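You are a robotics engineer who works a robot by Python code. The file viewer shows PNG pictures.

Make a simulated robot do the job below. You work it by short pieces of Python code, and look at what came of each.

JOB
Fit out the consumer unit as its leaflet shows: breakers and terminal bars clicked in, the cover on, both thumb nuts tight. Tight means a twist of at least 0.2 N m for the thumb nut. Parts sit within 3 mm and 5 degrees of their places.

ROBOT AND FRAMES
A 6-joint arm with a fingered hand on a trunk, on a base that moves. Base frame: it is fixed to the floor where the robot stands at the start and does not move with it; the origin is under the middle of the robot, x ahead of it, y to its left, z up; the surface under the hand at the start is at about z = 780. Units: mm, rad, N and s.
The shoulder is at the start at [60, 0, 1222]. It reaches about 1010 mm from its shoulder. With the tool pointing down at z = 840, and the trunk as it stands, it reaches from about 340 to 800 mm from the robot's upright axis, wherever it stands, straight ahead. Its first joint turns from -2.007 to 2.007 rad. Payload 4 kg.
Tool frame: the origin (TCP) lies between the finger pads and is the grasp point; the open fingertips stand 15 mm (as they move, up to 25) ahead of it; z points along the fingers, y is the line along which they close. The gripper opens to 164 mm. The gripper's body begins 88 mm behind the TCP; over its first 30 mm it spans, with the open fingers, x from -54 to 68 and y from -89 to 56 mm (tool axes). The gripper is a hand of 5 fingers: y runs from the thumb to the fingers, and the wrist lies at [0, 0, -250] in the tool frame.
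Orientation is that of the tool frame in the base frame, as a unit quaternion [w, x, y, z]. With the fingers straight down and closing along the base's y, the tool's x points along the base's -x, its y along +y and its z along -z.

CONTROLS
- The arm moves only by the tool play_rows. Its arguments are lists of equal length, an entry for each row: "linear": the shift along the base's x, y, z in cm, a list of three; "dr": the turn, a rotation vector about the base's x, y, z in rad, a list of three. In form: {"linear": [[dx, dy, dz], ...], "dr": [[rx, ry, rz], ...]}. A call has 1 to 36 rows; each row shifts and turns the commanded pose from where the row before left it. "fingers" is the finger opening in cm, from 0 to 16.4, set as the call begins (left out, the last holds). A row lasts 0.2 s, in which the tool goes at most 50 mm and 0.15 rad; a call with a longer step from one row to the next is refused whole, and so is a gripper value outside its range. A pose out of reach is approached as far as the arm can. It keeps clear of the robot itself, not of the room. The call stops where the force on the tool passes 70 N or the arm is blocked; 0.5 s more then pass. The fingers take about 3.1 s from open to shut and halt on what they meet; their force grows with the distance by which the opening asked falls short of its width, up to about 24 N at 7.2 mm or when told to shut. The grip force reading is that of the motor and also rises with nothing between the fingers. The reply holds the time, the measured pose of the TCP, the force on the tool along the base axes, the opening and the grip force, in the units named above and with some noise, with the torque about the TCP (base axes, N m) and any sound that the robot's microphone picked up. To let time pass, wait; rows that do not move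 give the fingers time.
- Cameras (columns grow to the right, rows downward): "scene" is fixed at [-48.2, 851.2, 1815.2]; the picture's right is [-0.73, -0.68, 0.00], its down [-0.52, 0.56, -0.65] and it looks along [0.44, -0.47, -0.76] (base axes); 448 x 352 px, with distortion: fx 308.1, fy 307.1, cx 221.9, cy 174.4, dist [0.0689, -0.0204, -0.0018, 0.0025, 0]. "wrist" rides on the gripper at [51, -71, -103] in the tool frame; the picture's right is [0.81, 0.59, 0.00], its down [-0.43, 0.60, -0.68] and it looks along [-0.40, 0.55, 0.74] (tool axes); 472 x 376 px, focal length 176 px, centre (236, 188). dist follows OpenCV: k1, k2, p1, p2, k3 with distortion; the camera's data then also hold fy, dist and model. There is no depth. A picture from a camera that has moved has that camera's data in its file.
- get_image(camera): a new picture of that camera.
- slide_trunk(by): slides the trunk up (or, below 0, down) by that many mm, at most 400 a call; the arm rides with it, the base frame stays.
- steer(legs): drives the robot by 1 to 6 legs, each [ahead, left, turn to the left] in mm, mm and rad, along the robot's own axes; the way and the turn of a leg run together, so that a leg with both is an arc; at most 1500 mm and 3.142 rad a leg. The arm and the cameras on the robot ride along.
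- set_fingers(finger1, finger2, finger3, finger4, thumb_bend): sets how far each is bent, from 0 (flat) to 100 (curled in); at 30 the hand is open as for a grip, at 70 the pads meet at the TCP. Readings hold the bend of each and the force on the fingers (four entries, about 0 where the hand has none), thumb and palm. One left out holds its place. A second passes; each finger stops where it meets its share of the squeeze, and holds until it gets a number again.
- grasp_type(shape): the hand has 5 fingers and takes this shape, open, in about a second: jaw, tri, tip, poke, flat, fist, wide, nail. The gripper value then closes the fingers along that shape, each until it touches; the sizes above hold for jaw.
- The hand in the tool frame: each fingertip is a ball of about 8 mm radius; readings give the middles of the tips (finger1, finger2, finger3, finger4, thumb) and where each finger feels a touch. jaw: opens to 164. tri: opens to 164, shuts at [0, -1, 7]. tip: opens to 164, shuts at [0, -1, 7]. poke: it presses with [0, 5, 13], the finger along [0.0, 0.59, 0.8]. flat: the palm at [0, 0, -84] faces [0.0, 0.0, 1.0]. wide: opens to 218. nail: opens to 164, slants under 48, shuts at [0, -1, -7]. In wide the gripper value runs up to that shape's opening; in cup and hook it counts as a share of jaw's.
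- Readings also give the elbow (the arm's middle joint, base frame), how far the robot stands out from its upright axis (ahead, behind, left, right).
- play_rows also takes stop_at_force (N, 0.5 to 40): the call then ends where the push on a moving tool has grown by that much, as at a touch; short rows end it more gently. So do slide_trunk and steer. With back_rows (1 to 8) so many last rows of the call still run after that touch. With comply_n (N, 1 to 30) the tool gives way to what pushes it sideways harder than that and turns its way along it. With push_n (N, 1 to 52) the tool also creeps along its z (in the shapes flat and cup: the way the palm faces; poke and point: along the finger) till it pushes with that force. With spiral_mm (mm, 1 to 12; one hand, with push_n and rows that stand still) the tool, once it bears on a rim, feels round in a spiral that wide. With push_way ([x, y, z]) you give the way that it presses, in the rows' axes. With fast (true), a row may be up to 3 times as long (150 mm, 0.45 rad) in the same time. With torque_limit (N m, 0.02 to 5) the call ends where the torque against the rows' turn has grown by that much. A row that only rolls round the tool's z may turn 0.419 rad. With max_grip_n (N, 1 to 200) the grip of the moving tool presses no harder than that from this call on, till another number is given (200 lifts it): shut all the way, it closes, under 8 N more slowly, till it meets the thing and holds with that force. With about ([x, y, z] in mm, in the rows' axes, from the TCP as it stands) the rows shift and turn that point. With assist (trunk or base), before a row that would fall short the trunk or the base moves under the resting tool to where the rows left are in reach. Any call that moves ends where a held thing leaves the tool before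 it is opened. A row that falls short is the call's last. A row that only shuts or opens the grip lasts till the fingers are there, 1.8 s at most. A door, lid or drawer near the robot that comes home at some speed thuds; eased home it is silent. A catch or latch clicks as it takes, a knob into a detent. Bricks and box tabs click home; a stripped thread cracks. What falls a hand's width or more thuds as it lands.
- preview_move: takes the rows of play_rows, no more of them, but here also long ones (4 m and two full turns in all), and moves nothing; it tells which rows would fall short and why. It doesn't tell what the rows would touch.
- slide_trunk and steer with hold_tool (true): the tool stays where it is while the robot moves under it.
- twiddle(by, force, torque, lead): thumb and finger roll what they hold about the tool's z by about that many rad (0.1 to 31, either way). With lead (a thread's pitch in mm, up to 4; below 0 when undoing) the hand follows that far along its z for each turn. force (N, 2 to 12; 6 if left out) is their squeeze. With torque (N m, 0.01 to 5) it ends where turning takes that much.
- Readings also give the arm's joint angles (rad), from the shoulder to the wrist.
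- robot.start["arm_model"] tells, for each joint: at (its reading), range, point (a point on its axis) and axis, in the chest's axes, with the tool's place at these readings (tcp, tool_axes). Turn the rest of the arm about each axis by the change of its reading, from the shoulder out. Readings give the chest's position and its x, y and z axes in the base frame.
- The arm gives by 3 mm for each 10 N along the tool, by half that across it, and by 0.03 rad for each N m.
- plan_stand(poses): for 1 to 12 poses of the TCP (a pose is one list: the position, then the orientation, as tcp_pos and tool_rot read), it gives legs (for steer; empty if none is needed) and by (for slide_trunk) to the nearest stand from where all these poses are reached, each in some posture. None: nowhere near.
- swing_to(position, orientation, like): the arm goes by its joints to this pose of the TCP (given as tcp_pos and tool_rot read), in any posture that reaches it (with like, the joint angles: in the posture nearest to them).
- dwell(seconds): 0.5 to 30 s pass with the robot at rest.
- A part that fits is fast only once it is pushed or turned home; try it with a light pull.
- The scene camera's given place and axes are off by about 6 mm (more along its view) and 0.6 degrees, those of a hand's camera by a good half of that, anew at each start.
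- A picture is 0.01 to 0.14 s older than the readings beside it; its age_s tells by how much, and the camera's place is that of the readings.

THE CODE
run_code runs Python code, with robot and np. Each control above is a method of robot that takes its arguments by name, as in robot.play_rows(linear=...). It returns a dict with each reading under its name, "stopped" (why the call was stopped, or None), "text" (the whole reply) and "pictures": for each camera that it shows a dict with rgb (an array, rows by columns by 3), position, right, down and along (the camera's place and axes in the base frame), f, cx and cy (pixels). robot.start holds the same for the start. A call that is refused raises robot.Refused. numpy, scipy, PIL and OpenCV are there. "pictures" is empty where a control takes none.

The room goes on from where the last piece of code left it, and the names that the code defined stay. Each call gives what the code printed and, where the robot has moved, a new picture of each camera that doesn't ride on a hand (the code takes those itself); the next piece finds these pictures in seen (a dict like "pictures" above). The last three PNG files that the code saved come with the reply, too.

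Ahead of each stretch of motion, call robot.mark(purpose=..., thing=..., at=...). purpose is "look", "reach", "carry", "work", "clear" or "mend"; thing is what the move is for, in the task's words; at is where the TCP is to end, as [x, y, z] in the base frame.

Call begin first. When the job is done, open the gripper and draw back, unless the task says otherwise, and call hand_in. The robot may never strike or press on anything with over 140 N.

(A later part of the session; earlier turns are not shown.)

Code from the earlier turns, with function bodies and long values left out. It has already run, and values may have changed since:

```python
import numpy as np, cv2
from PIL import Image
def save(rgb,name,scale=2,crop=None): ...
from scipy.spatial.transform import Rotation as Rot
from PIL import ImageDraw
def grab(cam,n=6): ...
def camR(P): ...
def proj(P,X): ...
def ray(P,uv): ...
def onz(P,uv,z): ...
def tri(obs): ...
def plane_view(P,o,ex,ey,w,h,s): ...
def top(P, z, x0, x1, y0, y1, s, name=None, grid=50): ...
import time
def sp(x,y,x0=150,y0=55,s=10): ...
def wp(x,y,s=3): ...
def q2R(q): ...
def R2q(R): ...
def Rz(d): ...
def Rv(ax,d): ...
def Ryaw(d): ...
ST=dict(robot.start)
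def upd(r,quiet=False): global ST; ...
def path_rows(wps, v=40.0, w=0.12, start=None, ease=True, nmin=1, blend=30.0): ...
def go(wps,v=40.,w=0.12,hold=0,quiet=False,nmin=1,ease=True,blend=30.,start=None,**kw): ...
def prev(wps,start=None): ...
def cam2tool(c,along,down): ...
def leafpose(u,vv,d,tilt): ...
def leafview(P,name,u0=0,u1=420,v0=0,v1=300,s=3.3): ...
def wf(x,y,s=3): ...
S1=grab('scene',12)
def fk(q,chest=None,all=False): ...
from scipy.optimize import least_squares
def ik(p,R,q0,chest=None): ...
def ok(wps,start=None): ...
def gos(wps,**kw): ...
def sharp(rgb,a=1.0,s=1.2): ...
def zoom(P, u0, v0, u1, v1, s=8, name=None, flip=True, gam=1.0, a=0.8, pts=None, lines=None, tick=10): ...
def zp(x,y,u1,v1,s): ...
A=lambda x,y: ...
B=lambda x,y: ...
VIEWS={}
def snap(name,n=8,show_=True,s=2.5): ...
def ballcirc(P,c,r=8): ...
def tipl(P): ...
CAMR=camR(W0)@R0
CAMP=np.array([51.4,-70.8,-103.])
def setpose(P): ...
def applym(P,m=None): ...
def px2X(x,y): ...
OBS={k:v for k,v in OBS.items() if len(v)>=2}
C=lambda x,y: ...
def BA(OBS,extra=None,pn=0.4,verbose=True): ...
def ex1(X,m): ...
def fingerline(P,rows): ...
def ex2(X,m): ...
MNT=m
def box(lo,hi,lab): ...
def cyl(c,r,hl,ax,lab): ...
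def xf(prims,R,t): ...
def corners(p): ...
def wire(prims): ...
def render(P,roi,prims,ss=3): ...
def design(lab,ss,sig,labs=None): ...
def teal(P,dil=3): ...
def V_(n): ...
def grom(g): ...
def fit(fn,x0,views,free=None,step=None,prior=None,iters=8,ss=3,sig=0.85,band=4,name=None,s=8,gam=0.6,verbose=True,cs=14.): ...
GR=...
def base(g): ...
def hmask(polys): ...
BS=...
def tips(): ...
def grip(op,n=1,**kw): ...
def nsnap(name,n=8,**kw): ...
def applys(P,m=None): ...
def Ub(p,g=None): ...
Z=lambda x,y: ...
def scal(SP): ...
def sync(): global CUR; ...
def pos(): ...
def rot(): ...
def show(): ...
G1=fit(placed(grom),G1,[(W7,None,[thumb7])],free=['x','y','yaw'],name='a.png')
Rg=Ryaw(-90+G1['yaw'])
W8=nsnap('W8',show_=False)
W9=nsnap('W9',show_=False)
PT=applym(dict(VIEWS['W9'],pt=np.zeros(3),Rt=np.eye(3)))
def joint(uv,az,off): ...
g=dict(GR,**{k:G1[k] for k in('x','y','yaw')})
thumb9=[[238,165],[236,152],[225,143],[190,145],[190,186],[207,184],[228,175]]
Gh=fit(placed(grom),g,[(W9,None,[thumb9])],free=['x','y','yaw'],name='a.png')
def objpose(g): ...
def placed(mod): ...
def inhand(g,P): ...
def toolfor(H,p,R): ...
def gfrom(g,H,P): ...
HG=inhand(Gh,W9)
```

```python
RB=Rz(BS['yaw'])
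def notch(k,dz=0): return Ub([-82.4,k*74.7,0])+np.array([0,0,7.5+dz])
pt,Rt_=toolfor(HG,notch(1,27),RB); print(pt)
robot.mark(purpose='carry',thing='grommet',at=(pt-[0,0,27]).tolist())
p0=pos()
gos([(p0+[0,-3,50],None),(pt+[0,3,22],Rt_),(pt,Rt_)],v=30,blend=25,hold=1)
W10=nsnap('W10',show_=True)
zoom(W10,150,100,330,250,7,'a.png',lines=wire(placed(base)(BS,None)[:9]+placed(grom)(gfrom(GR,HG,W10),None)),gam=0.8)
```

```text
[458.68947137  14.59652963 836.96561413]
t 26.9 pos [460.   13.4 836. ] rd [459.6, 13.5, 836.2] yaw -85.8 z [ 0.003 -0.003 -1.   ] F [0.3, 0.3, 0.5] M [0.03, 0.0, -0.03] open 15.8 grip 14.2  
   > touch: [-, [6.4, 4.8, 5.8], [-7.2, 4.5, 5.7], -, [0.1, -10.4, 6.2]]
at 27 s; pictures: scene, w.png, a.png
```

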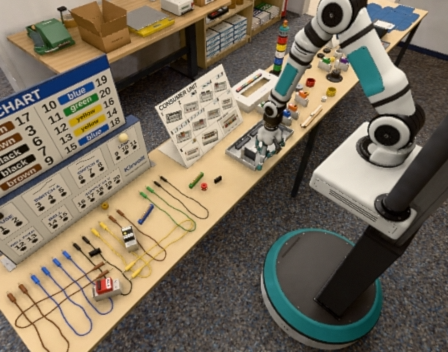

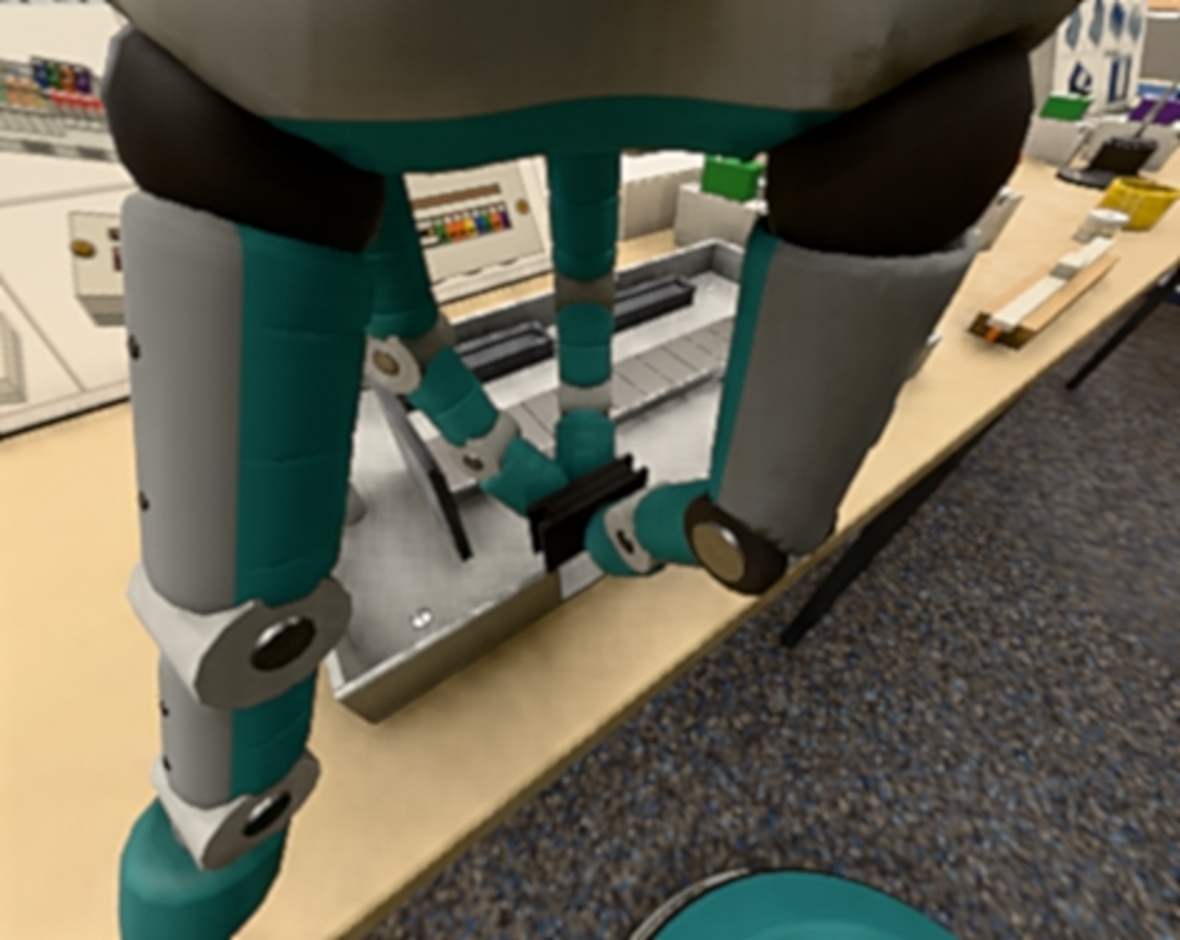

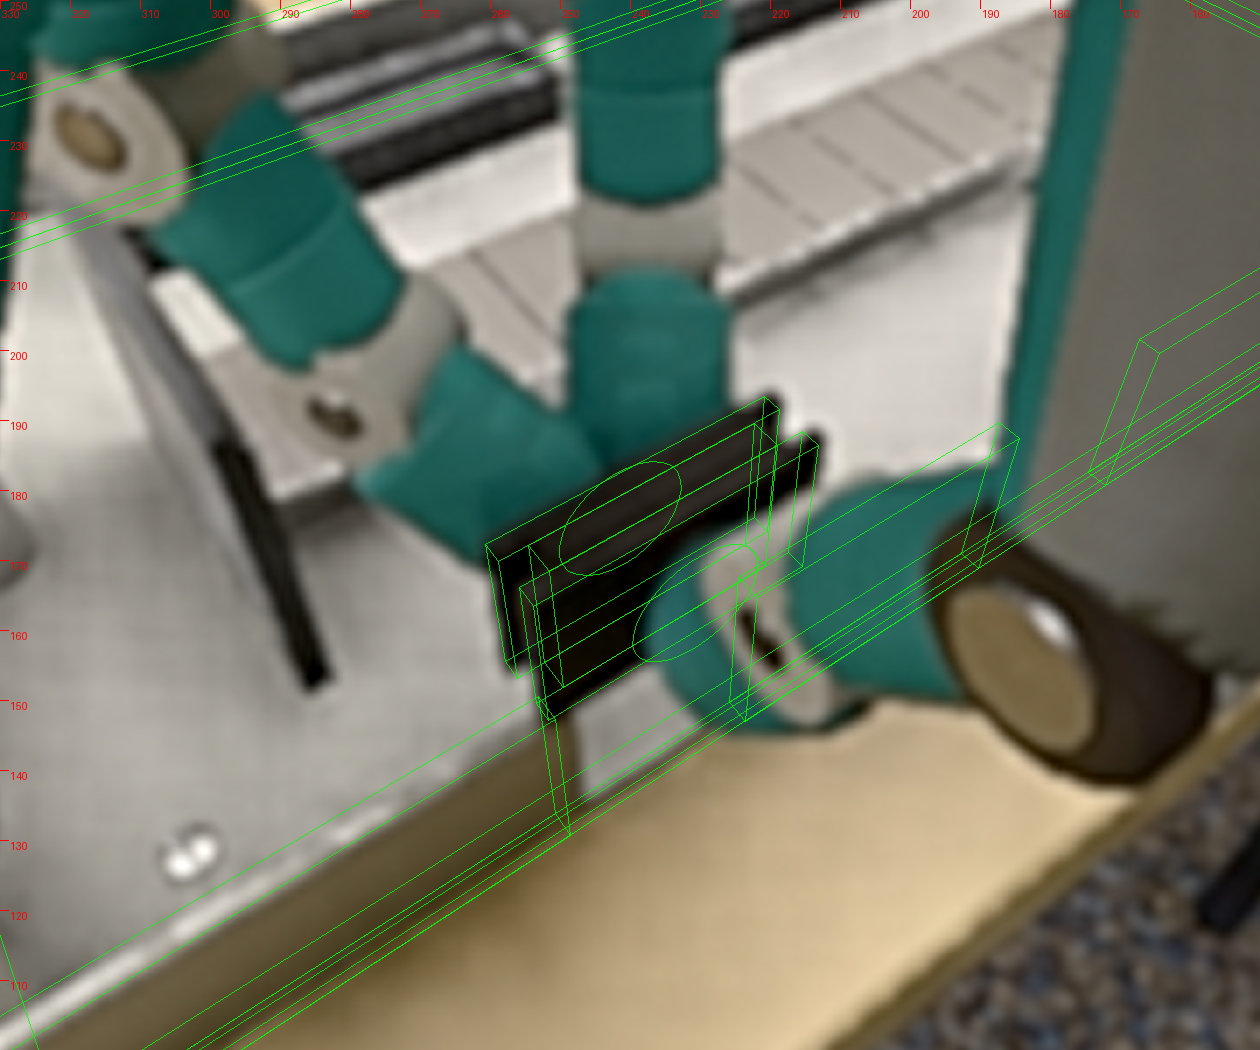

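```python
def ruler(im,s,u0,du,v0,dv,tick=10):
    im=Image.fromarray(im);d=ImageDraw.Draw(im,'RGBA')
    for k in range(-100,100):
        x=(k*tick-u0)*du*s
        if 0<=x<im.width: d.line([(x,0),(x,im.height)],fill=(0,255,255,45));d.text((x+1,0),str(k*tick),fill=(255,0,0,255))
        y=(k*tick-v0)*dv*s
        if 0<=y<im.height: d.line([(0,y),(im.width,y)],fill=(0,255,255,45));d.text((0,y),str(k*tick),fill=(255,0,0,255))
    return np.array(im)
def SH(P,a=0.8): return dict(P,rgb=sharp(P['rgb'],a))
def frontview(P,xl,y0,y1,z0,z1,s,tick=10):
    return ruler(plane_view(SH(P),Ub([xl,y1,z1]),-RB[:,1],[0,0,-1],y1-y0,z1-z0,s),s,y1,-1,z1,-1,tick)
def topview(P,z,x0,x1,y0,y1,s,tick=10):
    return ruler(plane_view(SH(P),Ub([x1,y1,z]),-RB[:,1],-RB[:,0],y1-y0,x1-x0,s),s,y1,-1,x1,-1,tick)
Image.fromarray(np.vstack([frontview(P,-84.2,-170,170,-8,42,4.2) for P in [V_('W4'),V_('W6'),V_('W7'),V_('W8'),W10,applys(S1)]])).save('a.png')
Image.fromarray(np.vstack([topview(P,29.8,-100,-65,-170,170,4.2) for P in [V_('W0'),V_('W4'),V_('W5'),V_('W6'),V_('W7'),V_('W8'),W10]])).save('b.png')
```

```text
at 27 s; pictures: a.png, b.png
```

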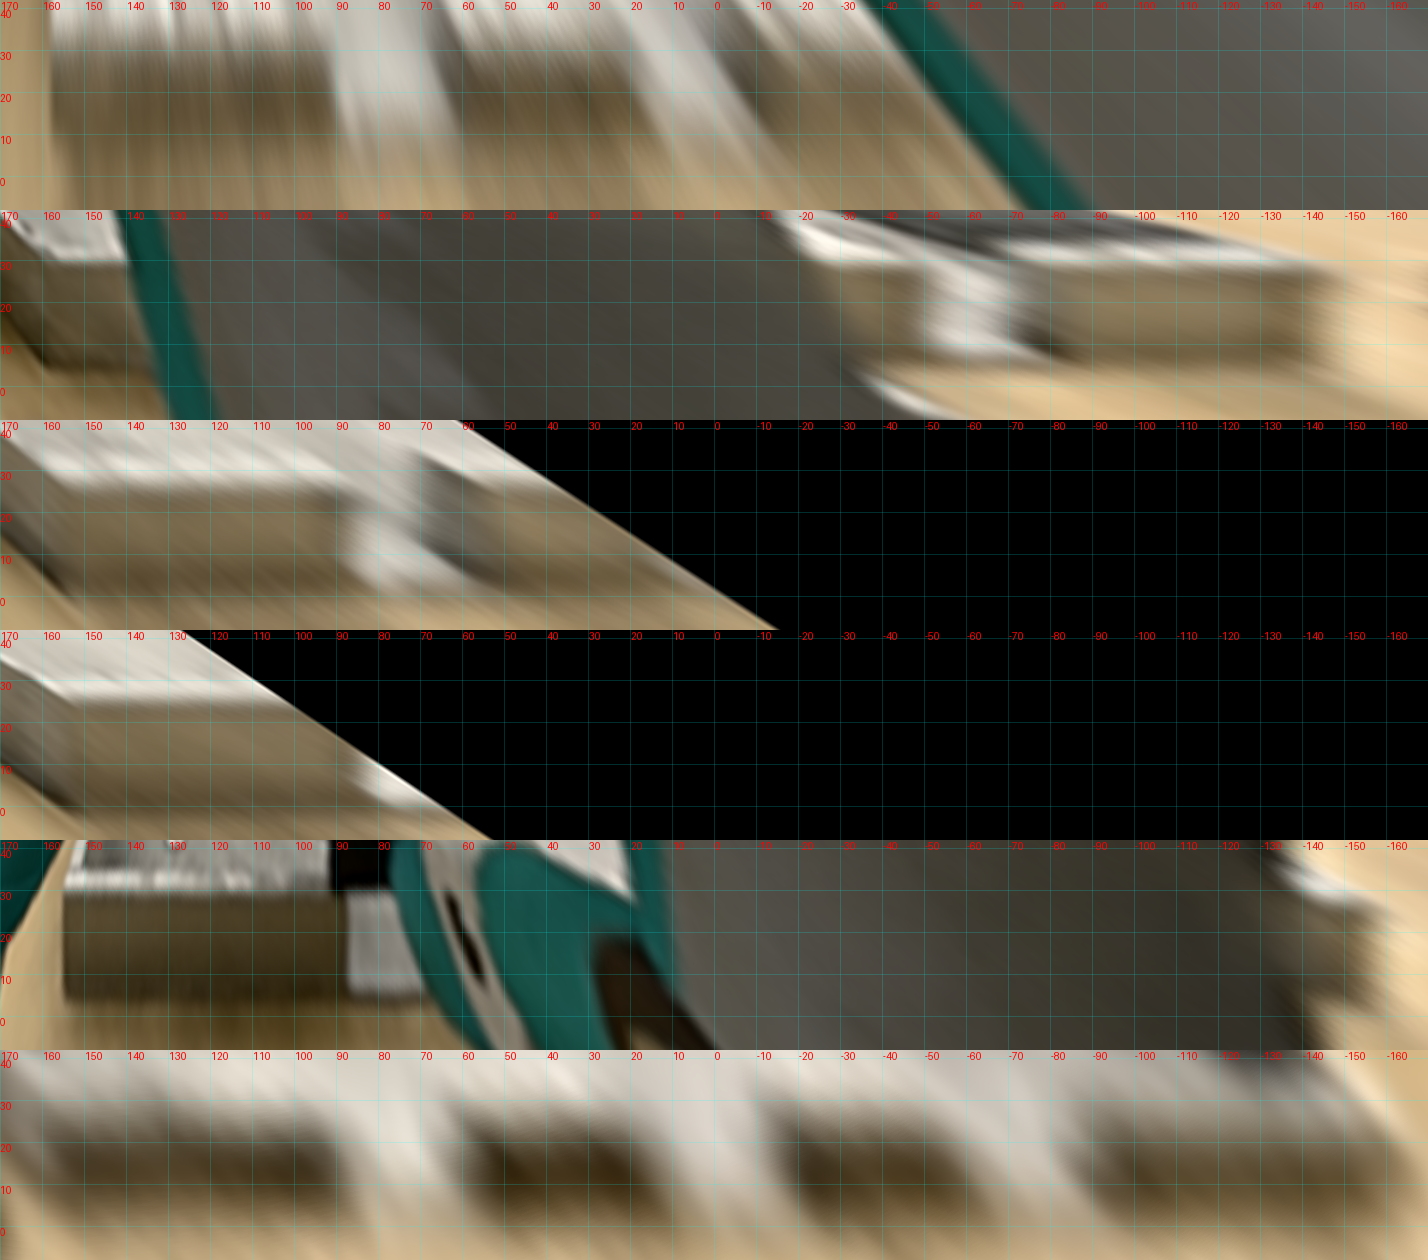

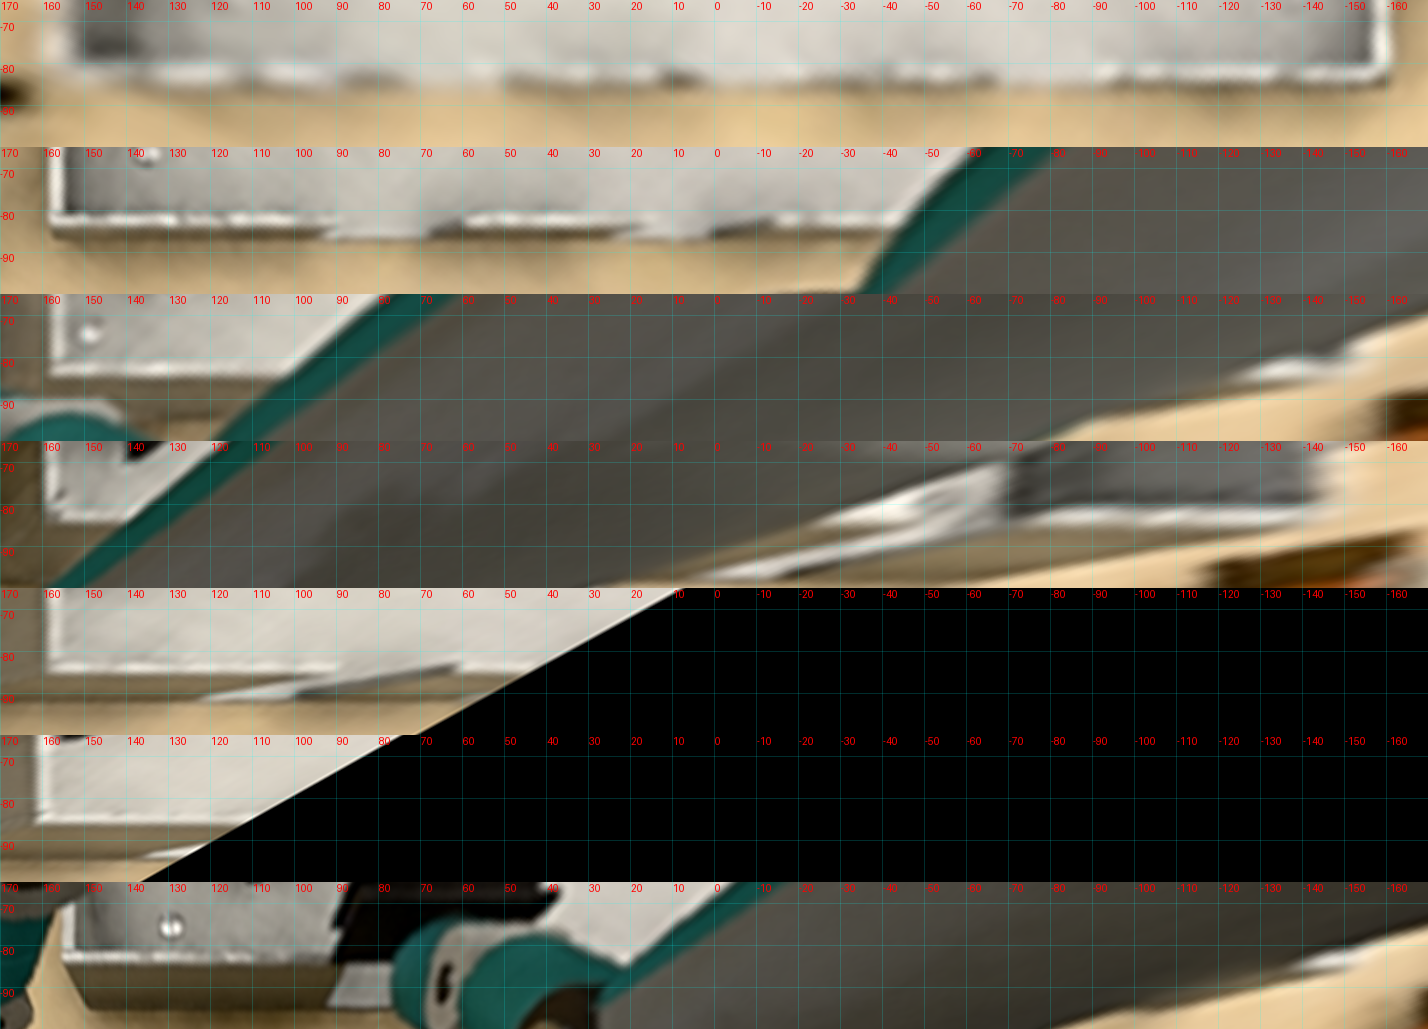

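```python
names=['W0','W4','W5','W6','W7','W8','W10']
pts3={'sFL':np.array([474.9,73.3,789.2]),'FL':Ub([-82.5,156.5,29.8]),'FLb':Ub([-84.2,158.1,2]),'BL':Ub([82.5,156.5,29.8]),'BR':Ub([82.5,-156.5,29.8]),'FR':Ub([-82.5,-156.5,29.8]),'plFB':np.array([489.3,51.5,789.7])}
def patches(names,pts3,h=11,s=9,name='a.png',gam=0.8):
    rows=[];cen={}
    for k,X_ in pts3.items():
        row=[]
        for n in names:
            P=V_(n);uv=np.round(proj(P,X_));cen[k,n]=uv
            if not(0<uv[0]<472 and 0<uv[1]<376): row.append(np.zeros((2*h*s,2*h*s,3),np.uint8));continue
            im=zoom(P,uv[0]-h,uv[1]-h,uv[0]+h,uv[1]+h,s,tick=1000,pts=[X_],gam=gam,a=0.6);ImageDraw.Draw(im).text((2,2),k+' '+n,fill=(255,0,0));a=np.array(im);a[0]=0;a[:,0]=0;row.append(a)
        rows.append(np.hstack(row))
    Image.fromarray(np.vstack(rows)).save(name);return cen
cen=patches(names,pts3)
for n in names:
    P=VIEWS[n]
    if 'st' in P: print(n,P['pt'].round(1),P['st']['tcp_pos'],(Rot.from_matrix(q2R(P['st']['tool_rot'])@P['Rt'].T).as_rotvec()*1000).round(1),P['st']['joint angles'])
```

```text
W5 [443.3 142.3 865.7] [444.0, 143.7, 864.8] [ 2.9 -2.1  0.8] [-0.354, 0.621, 0.0, 2.187, 0.005, 0.33, 0.276]
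W6 [449.7 140.7 804.1] [448.1, 142.0, 804.3] [ 0.7  1.9 -1.8] [-0.346, 0.801, 0.0, 2.107, 0.002, 0.234, 0.253]
W7 [479.4 227.2 838. ] [480.8, 229.8, 837.8] [ 0.4 -2.  -2.1] [-0.496, 0.789, 0.0, 1.937, 0.009, 0.415, 0.134]
W8 [482.2 230.8 802.9] [483.9, 231.6, 803.9] [ 0.7 -2.7  0.8] [-0.501, 0.88, 0.0, 1.894, -0.009, 0.363, 0.138]
W10 [460.   13.4 836. ] [459.6, 13.5, 836.2] [-0.1 -2.5  0.9] [-0.037, 0.693, 0.0, 2.189, -0.007, 0.253, -0.033]
at 27 s; pictures: a.png
```

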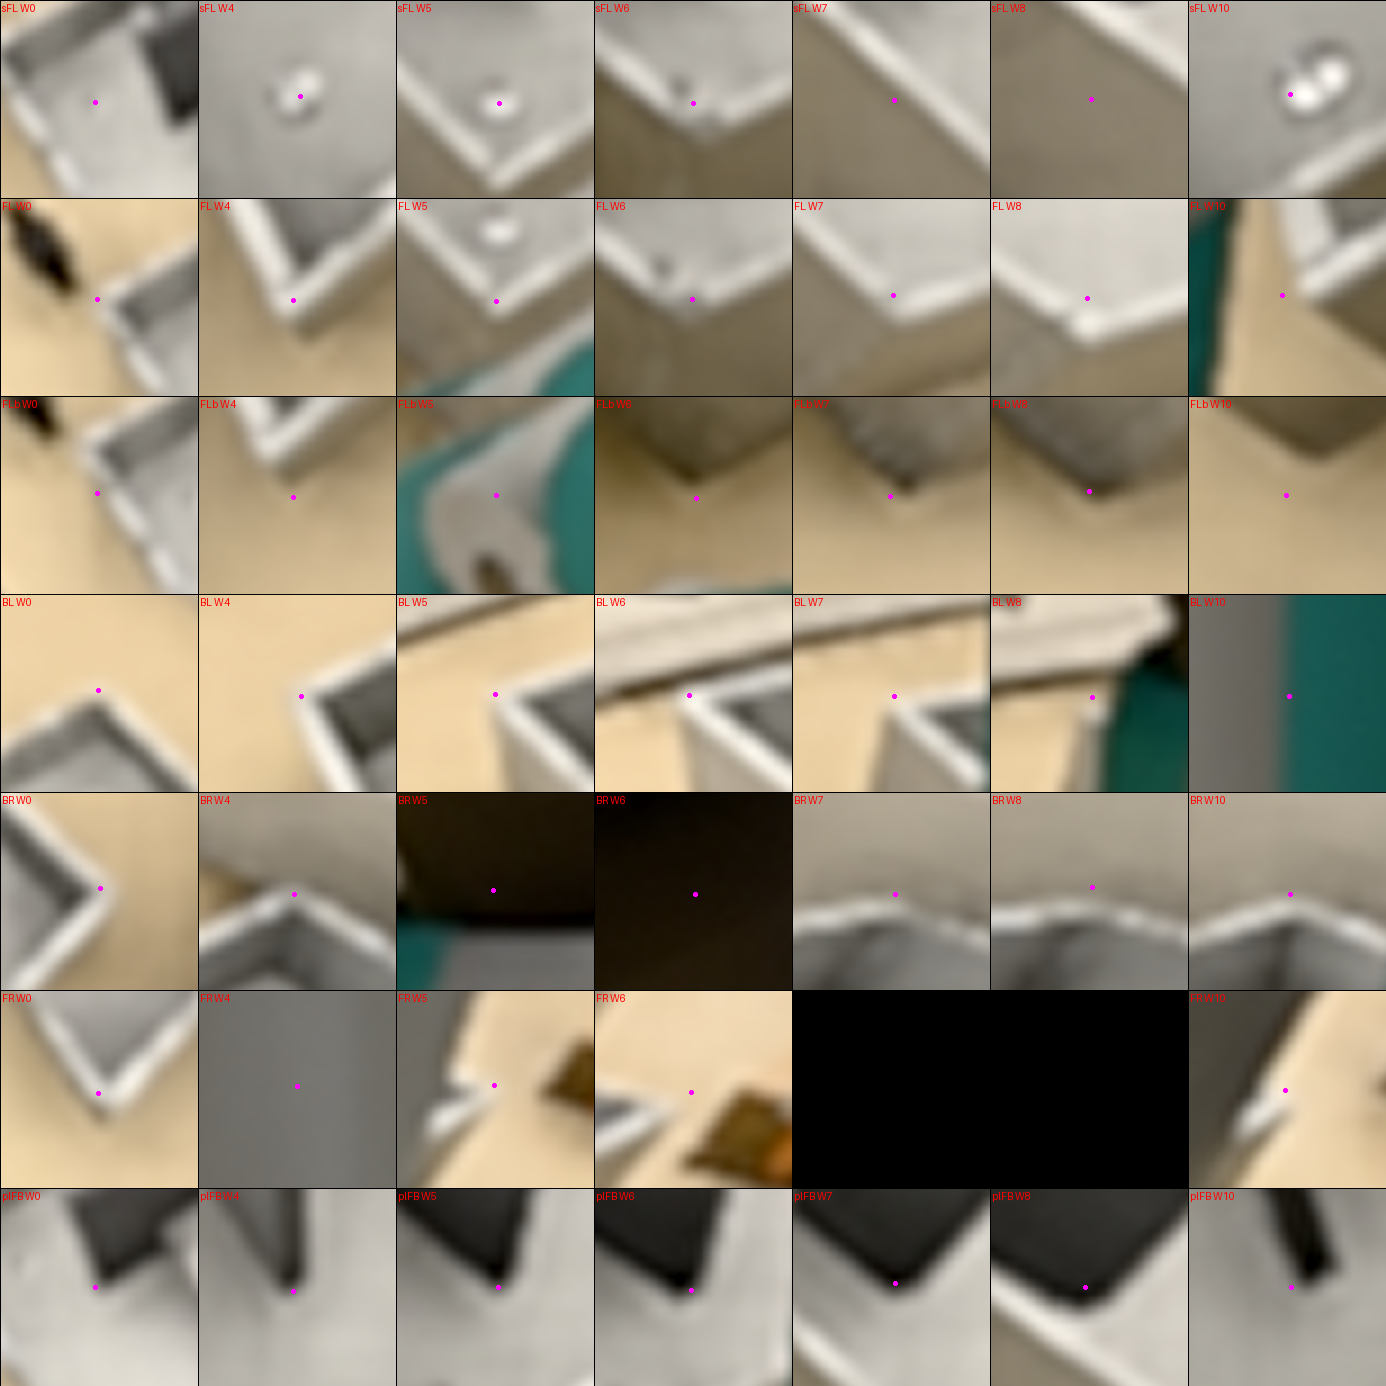

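```python
pk={'sFL':{'W4':(101,91),'W5':(102,103),'W10':(129.5,85.5)},
'FL':{'W0':(103,104),'W4':(91,105),'W5':(101,108),'W6':(100,112),'W7':(106,113),'W8':(96,129),'W10':(118,89)},
'FLb':{'W4':(107,91),'W6':(99,93),'W7':(115,102),'W8':(108,108),'W10':(132,67)},
'BL':{'W0':(97,99),'W4':(108,103),'W5':(105,107),'W6':(92,105),'W7':(104,114),'W8':(102,121)},
'BR':{'W0':(103,101),'W4':(97,106),'W7':(98,117),'W8':(100,116),'W10':(107,116)},
'FR':{'W0':(104,116),'W5':(89,106),'W6':(74,120)},
'plFB':{'W4':(95,105),'W5':(104,105),'W6':(90,114),'W7':(106,110),'W8':(100,126),'W10':(122,101)}}
OB2={k:dict(v) for k,v in OBS.items()}
for k,v in pk.items():
    OB2[k]={n:cen[k,n]-(np.array(p_)-99)/9 for n,p_ in v.items()}
OB2['sFL']['W0']=B(990,828)
def BA2(OBS,extra,pn=0.4,sp_=0.5,sr=0.001,sf=0.01,sk=1e-5,verbose=True,src='pic',big=()):
    keys=list(OBS); vs=sorted({n for k in keys for n in OBS[k]})
    X0=np.array([tri([(applym(VIEWS[n]),uv) for n,uv in OBS[k].items()])[0] for k in keys]);nk=8+3*len(keys)
    def cams(x):
        Ps={}
        for n,d in zip(vs,x[nk:].reshape(-1,6)):
            P=dict(VIEWS[n])
            if src!='pic' and n in RD: P['pt']=P['pt']+src*(np.array(RD[n])-P['pt'])
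            P['pt']=P['pt']+d[:3];P['Rt']=Rot.from_rotvec(d[3:]).as_matrix()@P['Rt'];Ps[n]=applym(P,x[:6]);Ps[n]['f']=175.7+x[6];Ps[n]['dist']=[x[7],0,0,0,0]
        return Ps
    def f(x):
        m=x[:6];X=x[8:nk].reshape(-1,3);res=[m[:3]/2.5,m[3:]/0.006,[x[6]/sf,x[7]/sk]];Ps=cams(x)
        for n,d in zip(vs,x[nk:].reshape(-1,6)): k=3 if n in big else 1; res+=[d[:3]/sp_/k,d[3:]/sr/k]
        for k,Xk in zip(keys,X):
            for n,uv in OBS[k].items(): res.append((proj(Ps[n],Xk)-uv)/pn)
        if extra: res.append(np.array(extra(dict(zip(keys,X)),m)))
        return np.concatenate(res)
    s=least_squares(f,np.concatenate([MNT,[0,0],X0.ravel(),np.zeros(6*len(vs))]),x_scale='jac',loss='soft_l1')
    sd=np.sqrt(np.diag(np.linalg.inv(s.jac.T@s.jac)));X=dict(zip(keys,s.x[8:nk].reshape(-1,3)));Ps=cams(s.x)
    print('mount',s.x[:3].round(2),np.degrees(s.x[3:6]).round(2),'df,k1',s.x[6:8].round(3),'sd',sd[:3].round(2),np.degrees(sd[3:6]).round(2),'cost',round(s.cost,1))
    if verbose:
        for n,d in zip(vs,s.x[nk:].reshape(-1,6)): print(n,d[:3].round(1),(d[3:]*1000).round(1))
        for k in keys[-12:]: print(k,X[k].round(1),[(n,(proj(Ps[n],X[k])-uv).round(1).tolist()) for n,uv in OBS[k].items()])
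    return s.x[:6],X
RD={'W0':[488.4,-174.4,1111.7],'W1':[488.2,-174,1111.9],'W2':[654.5,-21.5,982.3],'W3':[699,26.6,991.4],'W4':[490.3,45.2,929.9]}
RD.update({n:P['st']['tcp_pos'] for n,P in VIEWS.items() if 'st' in P})
def ex3(X,m): return ex2(X,m)+[(X['FR'][2]-X['FL'][2])/0.3]
m,X=BA2(OB2,ex3)
BA2(OB2,ex3,sf=3,sk=0.03,verbose=False);BA2(OB2,ex3,src=1.0,verbose=False);BA2(OB2,ex3,src=0.5,verbose=False);BA2(OB2,ex3,src=-0.5,verbose=False);r=BA2(OB2,ex3,sp_=1,sr=0.003)
```

```text
mount [-3.97  2.28  4.06] [0.14 0.09 0.01] df,k1 [-0. -0.] sd [0.63 0.87 1.81] [0.11 0.07 0.09] cost 37.3
W0 [-0.  -0.3 -0.2] [-0.3  0.4 -0.4]
W1 [-0.1 -0.1 -0.1] [-0.3  0.2 -0. ]
W10 [-0.2  0.4  0.2] [-0.2 -0.2  0.3]
W2 [1.5 0.8 0.2] [ 0.1 -0.4  0.3]
W3 [-0.5  0.   0. ] [ 0.1  0.2 -0.1]
W4 [ 0.1 -0.6 -0.3] [ 0.3  0.1 -0.1]
W5 [-0.4  0.1  0.2] [-0.3 -0.1  0.2]
W6 [-0.8 -0.7  0. ] [-0.6  0.3 -0.5]
W7 [ 0.7  0.5 -0.2] [ 0.  -0.3 -0.2]
W8 [ 1.1 -0.1  0.2] [0.2 0.  0.6]
BL [617.9 104.6 809.2] [('W0', [-0.1, 0.0]), ('W4', [0.5, 0.0]), ('W5', [0.3, 0.1]), ('W6', [-0.3, -0.5]), ('W7', [-0.1, 0.1]), ('W8', [-0.2, 0.1])]
BR [ 636.8 -209.3  809.2] [('W0', [0.1, -0.2]), ('W4', [0.1, -0.1]), ('W7', [-0.2, 0.0]), ('W8', [0.2, -0.0]), ('W10', [0.0, 0.4])]
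FL [452.1  94.7 809.3] [('W0', [0.9, 0.0]), ('W4', [-0.4, 0.1]), ('W5', [-0.0, -0.1]), ('W6', [1.0, 0.1]), ('W7', [0.2, 0.0]), ('W8', [-0.0, -0.1]), ('W10', [-0.2, -0.1])]
sFL [474.7  72.1 786.4] [('W4', [-0.3, -0.1]), ('W5', [-0.4, -0.0]), ('W10', [0.7, 0.3]), ('W0', [0.0, 0.1])]
sBR [ 616.4 -188.8  786.5] [('W4', [0.4, -0.4]), ('W0', [-0.1, -0.4])]
plFB [488.6  50.6 786.2] [('W4', [-0.2, -0.1]), ('W5', [-0.0, -0.2]), ('W6', [-0.4, 0.1]), ('W7', [-0.1, -0.0]), ('W8', [0.4, 0.2]), ('W10', [0.1, 0.0])]
h2FRb [ 601.  -160.9  792.8] [('W4', [-0.2, -0.2]), ('W0', [-0.2, 0.3])]
h2FLb [595.1 -64.5 789.3] [('W4', [0.1, 0.1]), ('W0', [0.1, -0.1])]
h1FRb [595.3 -45.7 790.1] [('W4', [-0.0, -0.0]), ('W0', [-0.0, 0.1])]
sBL [598.2  80.2 786.4] [('W5', [-0.0, -0.1]), ('W0', [-0.1, 0.1])]
FLb [451.1  94.5 782. ] [('W4', [0.5, 0.4]), ('W6', [-0.4, -0.1]), ('W7', [0.5, 0.0]), ('W8', [-0.2, 0.2]), ('W10', [-0.1, -0.3])]
FR [ 472.1 -220.3  809. ] [('W0', [-0.0, 0.3]), ('W5', [-0.1, 0.1]), ('W6', [-0.2, 0.2])]
mount [-4.28  2.76  4.43] [0.18 0.1  0.02] df,k1 [-0.5  0. ] sd [0.84 1.23 1.96] [0.13 0.09 0.09] cost 37.1
mount [-2.94  1.3   6.54] [0.14 0.12 0.13] df,k1 [-0. -0.] sd [0.6  0.86 1.66] [0.11 0.07 0.08] cost 36.0
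mount [-3.61  2.04  5.38] [0.15 0.11 0.08] df,k1 [-0. -0.] sd [0.6  0.85 1.6 ] [0.11 0.07 0.08] cost 32.6
mount [-4.18  2.28  2.52] [ 0.13  0.08 -0.05] df,k1 [-0. -0.] sd [0.64 0.88 1.8 ] [0.11 0.07 0.1 ] cost 47.2
mount [-3.83  1.91  3.48] [ 0.07  0.08 -0.  ] df,k1 [-0.  0.] sd [0.82 1.09 2.34] [0.14 0.1  0.14] cost 26.5
W0 [ 0.  -0.3 -0.2] [-0.5  1.6 -0.8]
W1 [-0.1 -0.1 -0.2] [-1.3  0.5  0.3]
W10 [-0.3  0.6  0.3] [-0.6 -1.   1. ]
W2 [1.6 0.8 0.1] [ 0.1 -1.8  1.2]
W3 [-0.4  0.1  0.4] [ 0.6  0.6 -0.5]
W4 [-0.2 -0.8 -0.4] [ 2.1  0.1 -0.2]
W5 [-0.8  0.3  0.3] [-1.3  0.1  0.2]
W6 [-0.7 -0.8 -0.2] [-2.6  2.5 -2. ]
W7 [ 0.7  0.4 -0.3] [ 0.1 -1.  -0.7]
W8 [ 1.1 -0.3  0.2] [ 0.4 -0.2  1.3]
BL [617.5 104.6 810. ] [('W0', [-0.1, -0.0]), ('W4', [0.4, 0.0]), ('W5', [0.1, 0.1]), ('W6', [-0.1, -0.3]), ('W7', [-0.1, 0.0]), ('W8', [-0.2, 0.0])]
BR [ 636.6 -209.1  810. ] [('W0', [0.1, -0.0]), ('W4', [0.1, 0.1]), ('W7', [-0.0, 0.0]), ('W8', [0.0, -0.0]), ('W10', [-0.0, 0.1])]
FL [451.7  94.9 810.1] [('W0', [0.9, 0.0]), ('W4', [-0.3, -0.0]), ('W5', [0.1, 0.0]), ('W6', [1.0, 0.1]), ('W7', [0.0, 0.0]), ('W8', [0.0, -0.1]), ('W10', [-0.2, -0.1])]
sFL [474.4  72.3 787.1] [('W4', [-0.3, -0.1]), ('W5', [-0.3, -0.0]), ('W10', [0.6, 0.3]), ('W0', [-0.0, 0.0])]
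sBR [ 616.  -188.6  787.2] [('W4', [0.3, -0.3]), ('W0', [-0.1, -0.3])]
plFB [488.3  50.8 787. ] [('W4', [-0.2, -0.1]), ('W5', [0.1, -0.2]), ('W6', [-0.3, 0.1]), ('W7', [-0.1, 0.0]), ('W8', [0.4, 0.1]), ('W10', [0.1, 0.0])]
h2FRb [ 600.8 -160.7  793.1] [('W4', [-0.2, -0.2]), ('W0', [-0.2, 0.3])]
h2FLb [594.8 -64.3 789.8] [('W4', [0.1, 0.1]), ('W0', [0.1, -0.1])]
h1FRb [595.  -45.5 790.6] [('W4', [-0.0, -0.0]), ('W0', [-0.0, 0.1])]
sBL [598.   80.4 787.1] [('W5', [-0.0, -0.2]), ('W0', [-0.2, 0.1])]
FLb [450.8  94.8 782.8] [('W4', [0.6, 0.4]), ('W6', [-0.4, -0.1]), ('W7', [0.3, -0.0]), ('W8', [-0.2, 0.2]), ('W10', [-0.1, -0.2])]
FR [ 471.6 -220.4  810. ] [('W0', [-0.1, 0.1]), ('W5', [-0.1, 0.0]), ('W6', [-0.1, 0.0])]
at 27 s; pictures: none, as the robot has not moved
```

```python
m,X=BA2(OB2,ex3,src=0.5,sp_=0.5,sr=0.0015,verbose=False);MNT=m
print({k:X[k].round(1).tolist() for k in['FL','FLb','BL','BR','FR','sFL','plFB']})
def setpose(P,rd=None):
    if 'nom' not in P: P['nom']=(np.array(P['position']),camR(P))
    c,Rc=P['nom']; P['Rt']=Rc.T@CAMR; P['pt']=c-P['Rt']@CAMP
    if rd is None: rd=P['st']['tcp_pos'] if 'st' in P else ST['tcp_pos']
    P['pt']=(P['pt']+np.array(rd))/2
for n,P in VIEWS.items(): setpose(P,RD.get(n))
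AZ=[-18,54,126,198,-90]
def chain(t,i):
    r=np.hypot(t[0],t[1]);a=np.radians(AZ[i]);er=np.array([np.cos(a),np.sin(a),0]);ez=np.array([0,0,1.])
    if i<4:
        rr=[8,14,24,55,90,104,118];D=[np.interp(r,rr,[22.5,28.7,38.7,63,86,94,100.3]),np.interp(r,rr,[-14,-13.6,-12.6,-15,-21,-27,-33.2])];Pp=[np.interp(r,rr,[41,45,51.8,64,73,76,79.3]),np.interp(r,rr,[-42,-42,-43.4,-47,-52,-54.5,-56.8])];Bs=[48,-100]
    else:
        rr=[8,15.9,23.7,55,90,118];D=[np.interp(r,rr,[23,29.9,36.8,62,85.7,100]),np.interp(r,rr,[-20.5,-20.3,-20.1,-20,-22.6,-33])];Pp=[np.interp(r,rr,[45,51,56.8,68,72.9,79]),np.interp(r,rr,[-45,-45.8,-46.2,-49,-53.4,-57])];Bs=[48,-100]
    return [np.array(t,float),er*D[0]+ez*D[1],er*Pp[0]+ez*Pp[1],er*Bs[0]+ez*Bs[1]]
def handmask(tp,mg=1.0):
    Pc=applym(dict(VIEWS['W9'],pt=np.zeros(3),Rt=np.eye(3)))
    uu,vv=np.meshgrid(np.arange(472),np.arange(376));D=np.stack([(uu-235.5)/175.7,(vv-187.5)/175.7,np.ones_like(uu)],-1)@camR(Pc);D/=np.linalg.norm(D,axis=-1,keepdims=True)
    mk=vv>305
    for i,t in enumerate(tp):
        c=chain(t,i);rad=[10,11,12,14] if i<4 else [12,13,16,17]
        c[0]=c[0]+(c[1]-c[0])*0.08
        for j in range(3):
            for s_ in np.linspace(0,1,9):
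                q=c[j]*(1-s_)+c[j+1]*s_-Pc['position'];r=rad[j]*(1-s_)+rad[j+1]*s_+mg;d=np.linalg.norm(q)
                if d>r: mk|=(D@q/d)>np.sqrt(1-(r/d)**2)
    return mk
ims=[]
for n in ['W4','W7','W10','W5']:
    P=VIEWS[n];mk=handmask(P['tips']);im=P['rgb'].copy();e=cv2.morphologyEx(mk.astype(np.uint8),cv2.MORPH_GRADIENT,np.ones((2,2),np.uint8))>0;im[e]=[255,0,255];ims.append(im[::-1,::-1])
save(np.vstack([np.hstack(ims[:2]),np.hstack(ims[2:])]),'a.png',1.5)
```

```text
mount [-3.65  2.07  5.23] [0.15 0.1  0.07] df,k1 [-0. -0.] sd [0.62 0.87 1.65] [0.11 0.07 0.09] cost 31.5
{'FL': [452.0, 95.2, 807.8], 'FLb': [451.0, 95.1, 780.4], 'BL': [618.0, 105.1, 807.7], 'BR': [636.6, -209.4, 807.7], 'FR': [471.5, -220.2, 807.6], 'sFL': [474.7, 72.6, 784.8], 'plFB': [488.6, 51.0, 784.6]}
at 27 s; pictures: a.png
```

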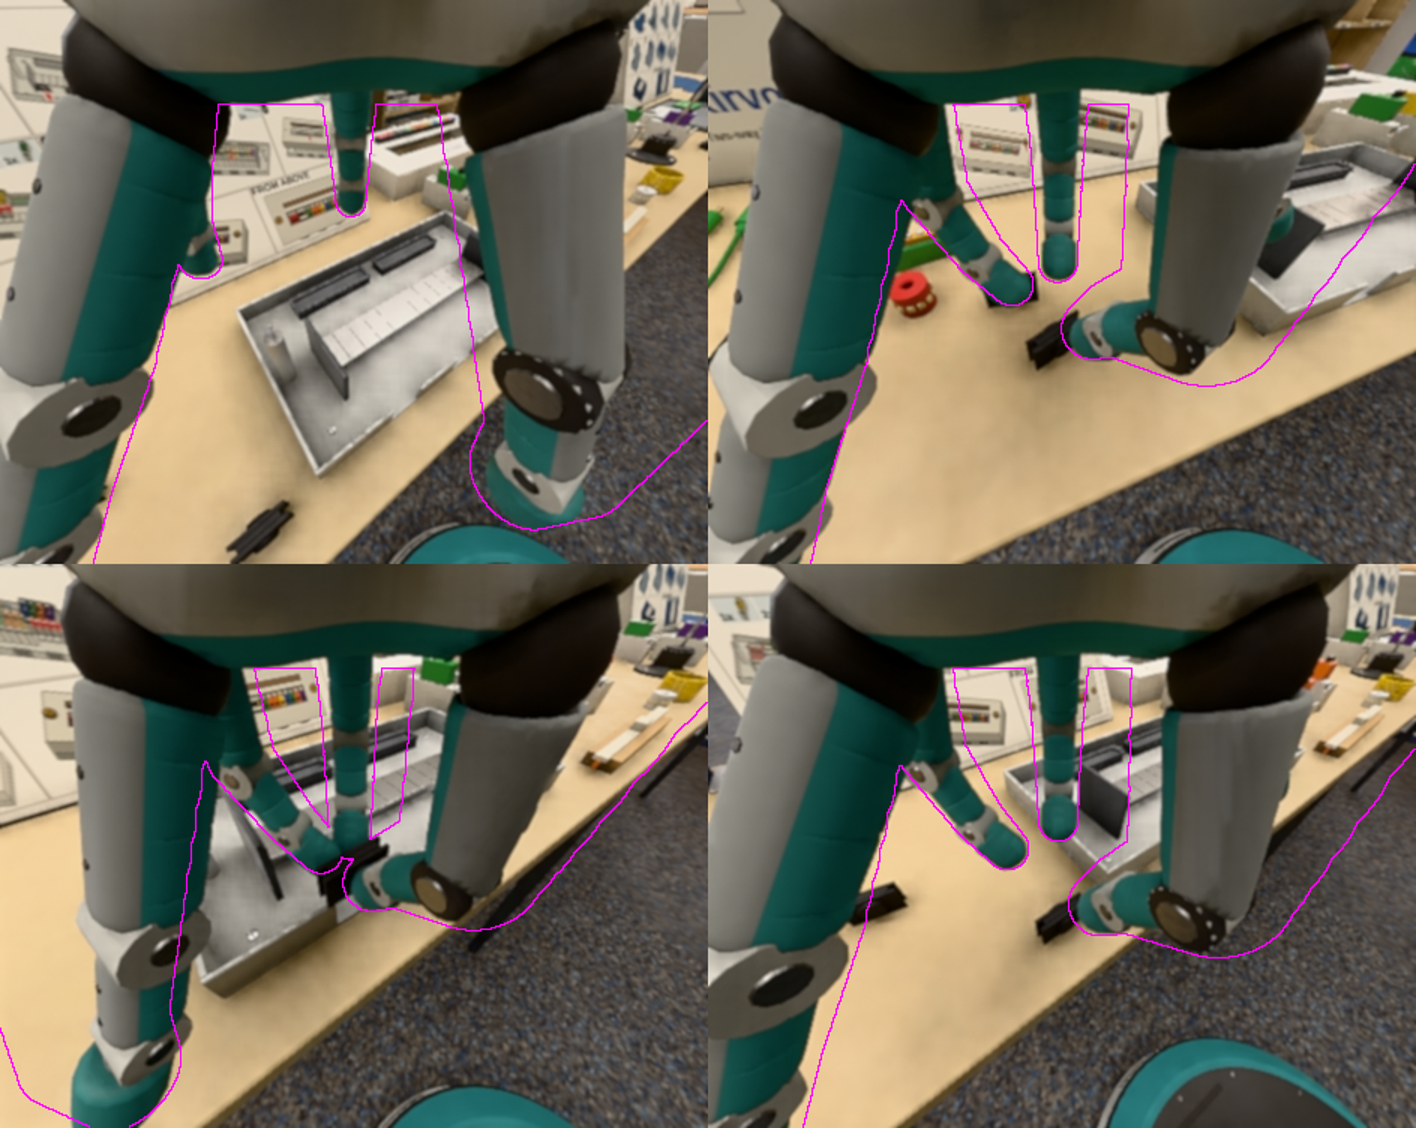

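```python
import os; print(os.cpu_count())
def handmask(tp,mg=0.3):
    Pc=applym(dict(VIEWS['W9'],pt=np.zeros(3),Rt=np.eye(3)))
    uu,vv=np.meshgrid(np.arange(472),np.arange(376));D=np.stack([(uu-235.5)/175.7,(vv-187.5)/175.7,np.ones_like(uu)],-1)@camR(Pc);D/=np.linalg.norm(D,axis=-1,keepdims=True)
    mk=vv>305
    for i,t in enumerate(tp):
        c=chain(t,i);rad=[9.5,11,12.5,12] if i<4 else [11,11,12.5,11]
        c[0]=c[0]+(c[1]-c[0])*0.08
        for j in range(3):
            for s_ in np.linspace(0,1,9):
                q=c[j]*(1-s_)+c[j+1]*s_-Pc['position'];r=rad[j]*(1-s_)+rad[j+1]*s_+mg;d=np.linalg.norm(q)
                if d>r: mk|=(D@q/d)>np.sqrt(1-(r/d)**2)
    return mk
for n in ['W5','W6','W7','W8','W9','W10']: VIEWS[n]['hand']=handmask(VIEWS[n]['tips'])
def nsnap(name,n=8,**kw):
    P=snap(name,n,**kw); setpose(P); P['hand']=handmask(P['tips']); return applym(P)
_render=render;_RC={}
def render(P,roi,prims,ss=3):
    key=(roi,ss,P['position'].tobytes(),np.array(P['along']).tobytes(),hash(b''.join(p['c'].tobytes()+p['R'].tobytes()+(p['h'].tobytes() if p['t']=='b' else np.array([p['r'],p['hl']]).tobytes()) for p in prims)))
    if key not in _RC:
        if len(_RC)>40: _RC.pop(next(iter(_RC)))
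        _RC[key]=_render(P,roi,prims,ss)
    else: _RC[key]=_RC.pop(key)
    return _RC[key]
def offs(mod):
    def fn(g,P):
        n=P.get('name','') if P else ''
        p,R=objpose(g); return xf(mod(g),R,p+np.array([g.get('dx'+n,0),g.get('dy'+n,0),g.get('dz'+n,0)]))
    return fn
ZT=780.4
b1=dict(BS,x=544.5,y=-57.3,z=ZT,yaw=3.45,D=169,W=318,t=3,H=27.4,zf=3,zn=4,ny=0,np=74,nw=29,rx_=-14,ry_=0,pd=66,py=108.3,pt=3,ph=52,sx=2,sh=72,sh2=88,sr2=2.5,sr=9,rh=30,hh=16,hf=8)
vn=['W0','W4','W5','W6','W7','W10']
for n in vn: b1.update({'dx'+n:0,'dy'+n:0,'dz'+n:0})
pri={k:0.4 for k in b1 if k[:2] in('dx','dy','dz')};pri.update({'zf':1,'zn':2,'hf':2,'hw':1,'sr2':0.3,'sh2':3,'z':(ZT,0.5),'ry_':0.3,'ny':0.3})
VIEWS['W10']['hand']|=hmask([[[209,185],[219,197],[264,174],[260,150],[251,145],[225,160]]])
vb=[(V_('W0'),(166,46,308,196)),(V_('W4'),(140,50,322,242)),(V_('W5'),(170,150,282,272)),(V_('W6'),(175,180,285,305)),(V_('W7'),(0,145,100,290)),(V_('W10'),(170,80,345,285))]
t0=time.time()
BS=fit(offs(base),b1,vb,iters=6,ss=2,step={'yaw':0.2},prior=pri,band=3,gam=1)
print(time.time()-t0)
zoom(V_('W10'),160,80,350,290,6,'a.png',lines=wire(offs(base)(BS,V_('W10'))),gam=0.8)
zoom(V_('W4'),130,40,330,250,5.5,'b.png',lines=wire(offs(base)(BS,V_('W4'))))
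```

```text
2
x=544.87(0.17) y=-57.49(0.17) z=780.22(0.18) yaw=3.48(0.01) D=169.46(0.03) W=318.82(0.05) t=3.38(0.03) H=27.42(0.10) zf=3.06(0.10) zn=0.98(0.19) ny=-0.02(0.12) np=75.39(0.13) nw=27.69(0.13) rx_=-14.60(0.03) ry_=-0.65(0.06) pd=66.94(0.10) py=108.80(0.07) pt=4.67(0.05) ph=53.21(0.12) sx=2.07(0.12) sy=140.43(0.08) sh=75.64(0.41) sr=10.22(0.08) sh2=86.75(0.58) sr2=3.52(0.23) hx=60.62(0.05) hy=56.35(0.05) hd=21.01(0.06) hl=100.54(0.05) hw=2.34(0.06) hf=7.50(0.14) hh=17.44(0.11) rw=35.79(0.04) rh=31.92(0.10) dxW0=0.26(0.17) dyW0=0.17(0.17) dzW0=-0.95(0.16) dxW4=-0.05(0.17) dyW4=0.58(0.17) dzW4=-0.52(0.16) dxW5=0.09(0.18) dyW5=0.08(0.17) dzW5=-0.23(0.17) dxW6=-0.28(0.17) dyW6=0.68(0.17) dzW6=0.81(0.16) dxW7=-0.44(0.17) dyW7=-0.24(0.18) dzW7=0.91(0.16) dxW10=0.42(0.17) dyW10=-1.27(0.17) dzW10=-0.14(0.16) rms 7.9
160.65666484832764
at 27 s; pictures: a.png, b.png
```

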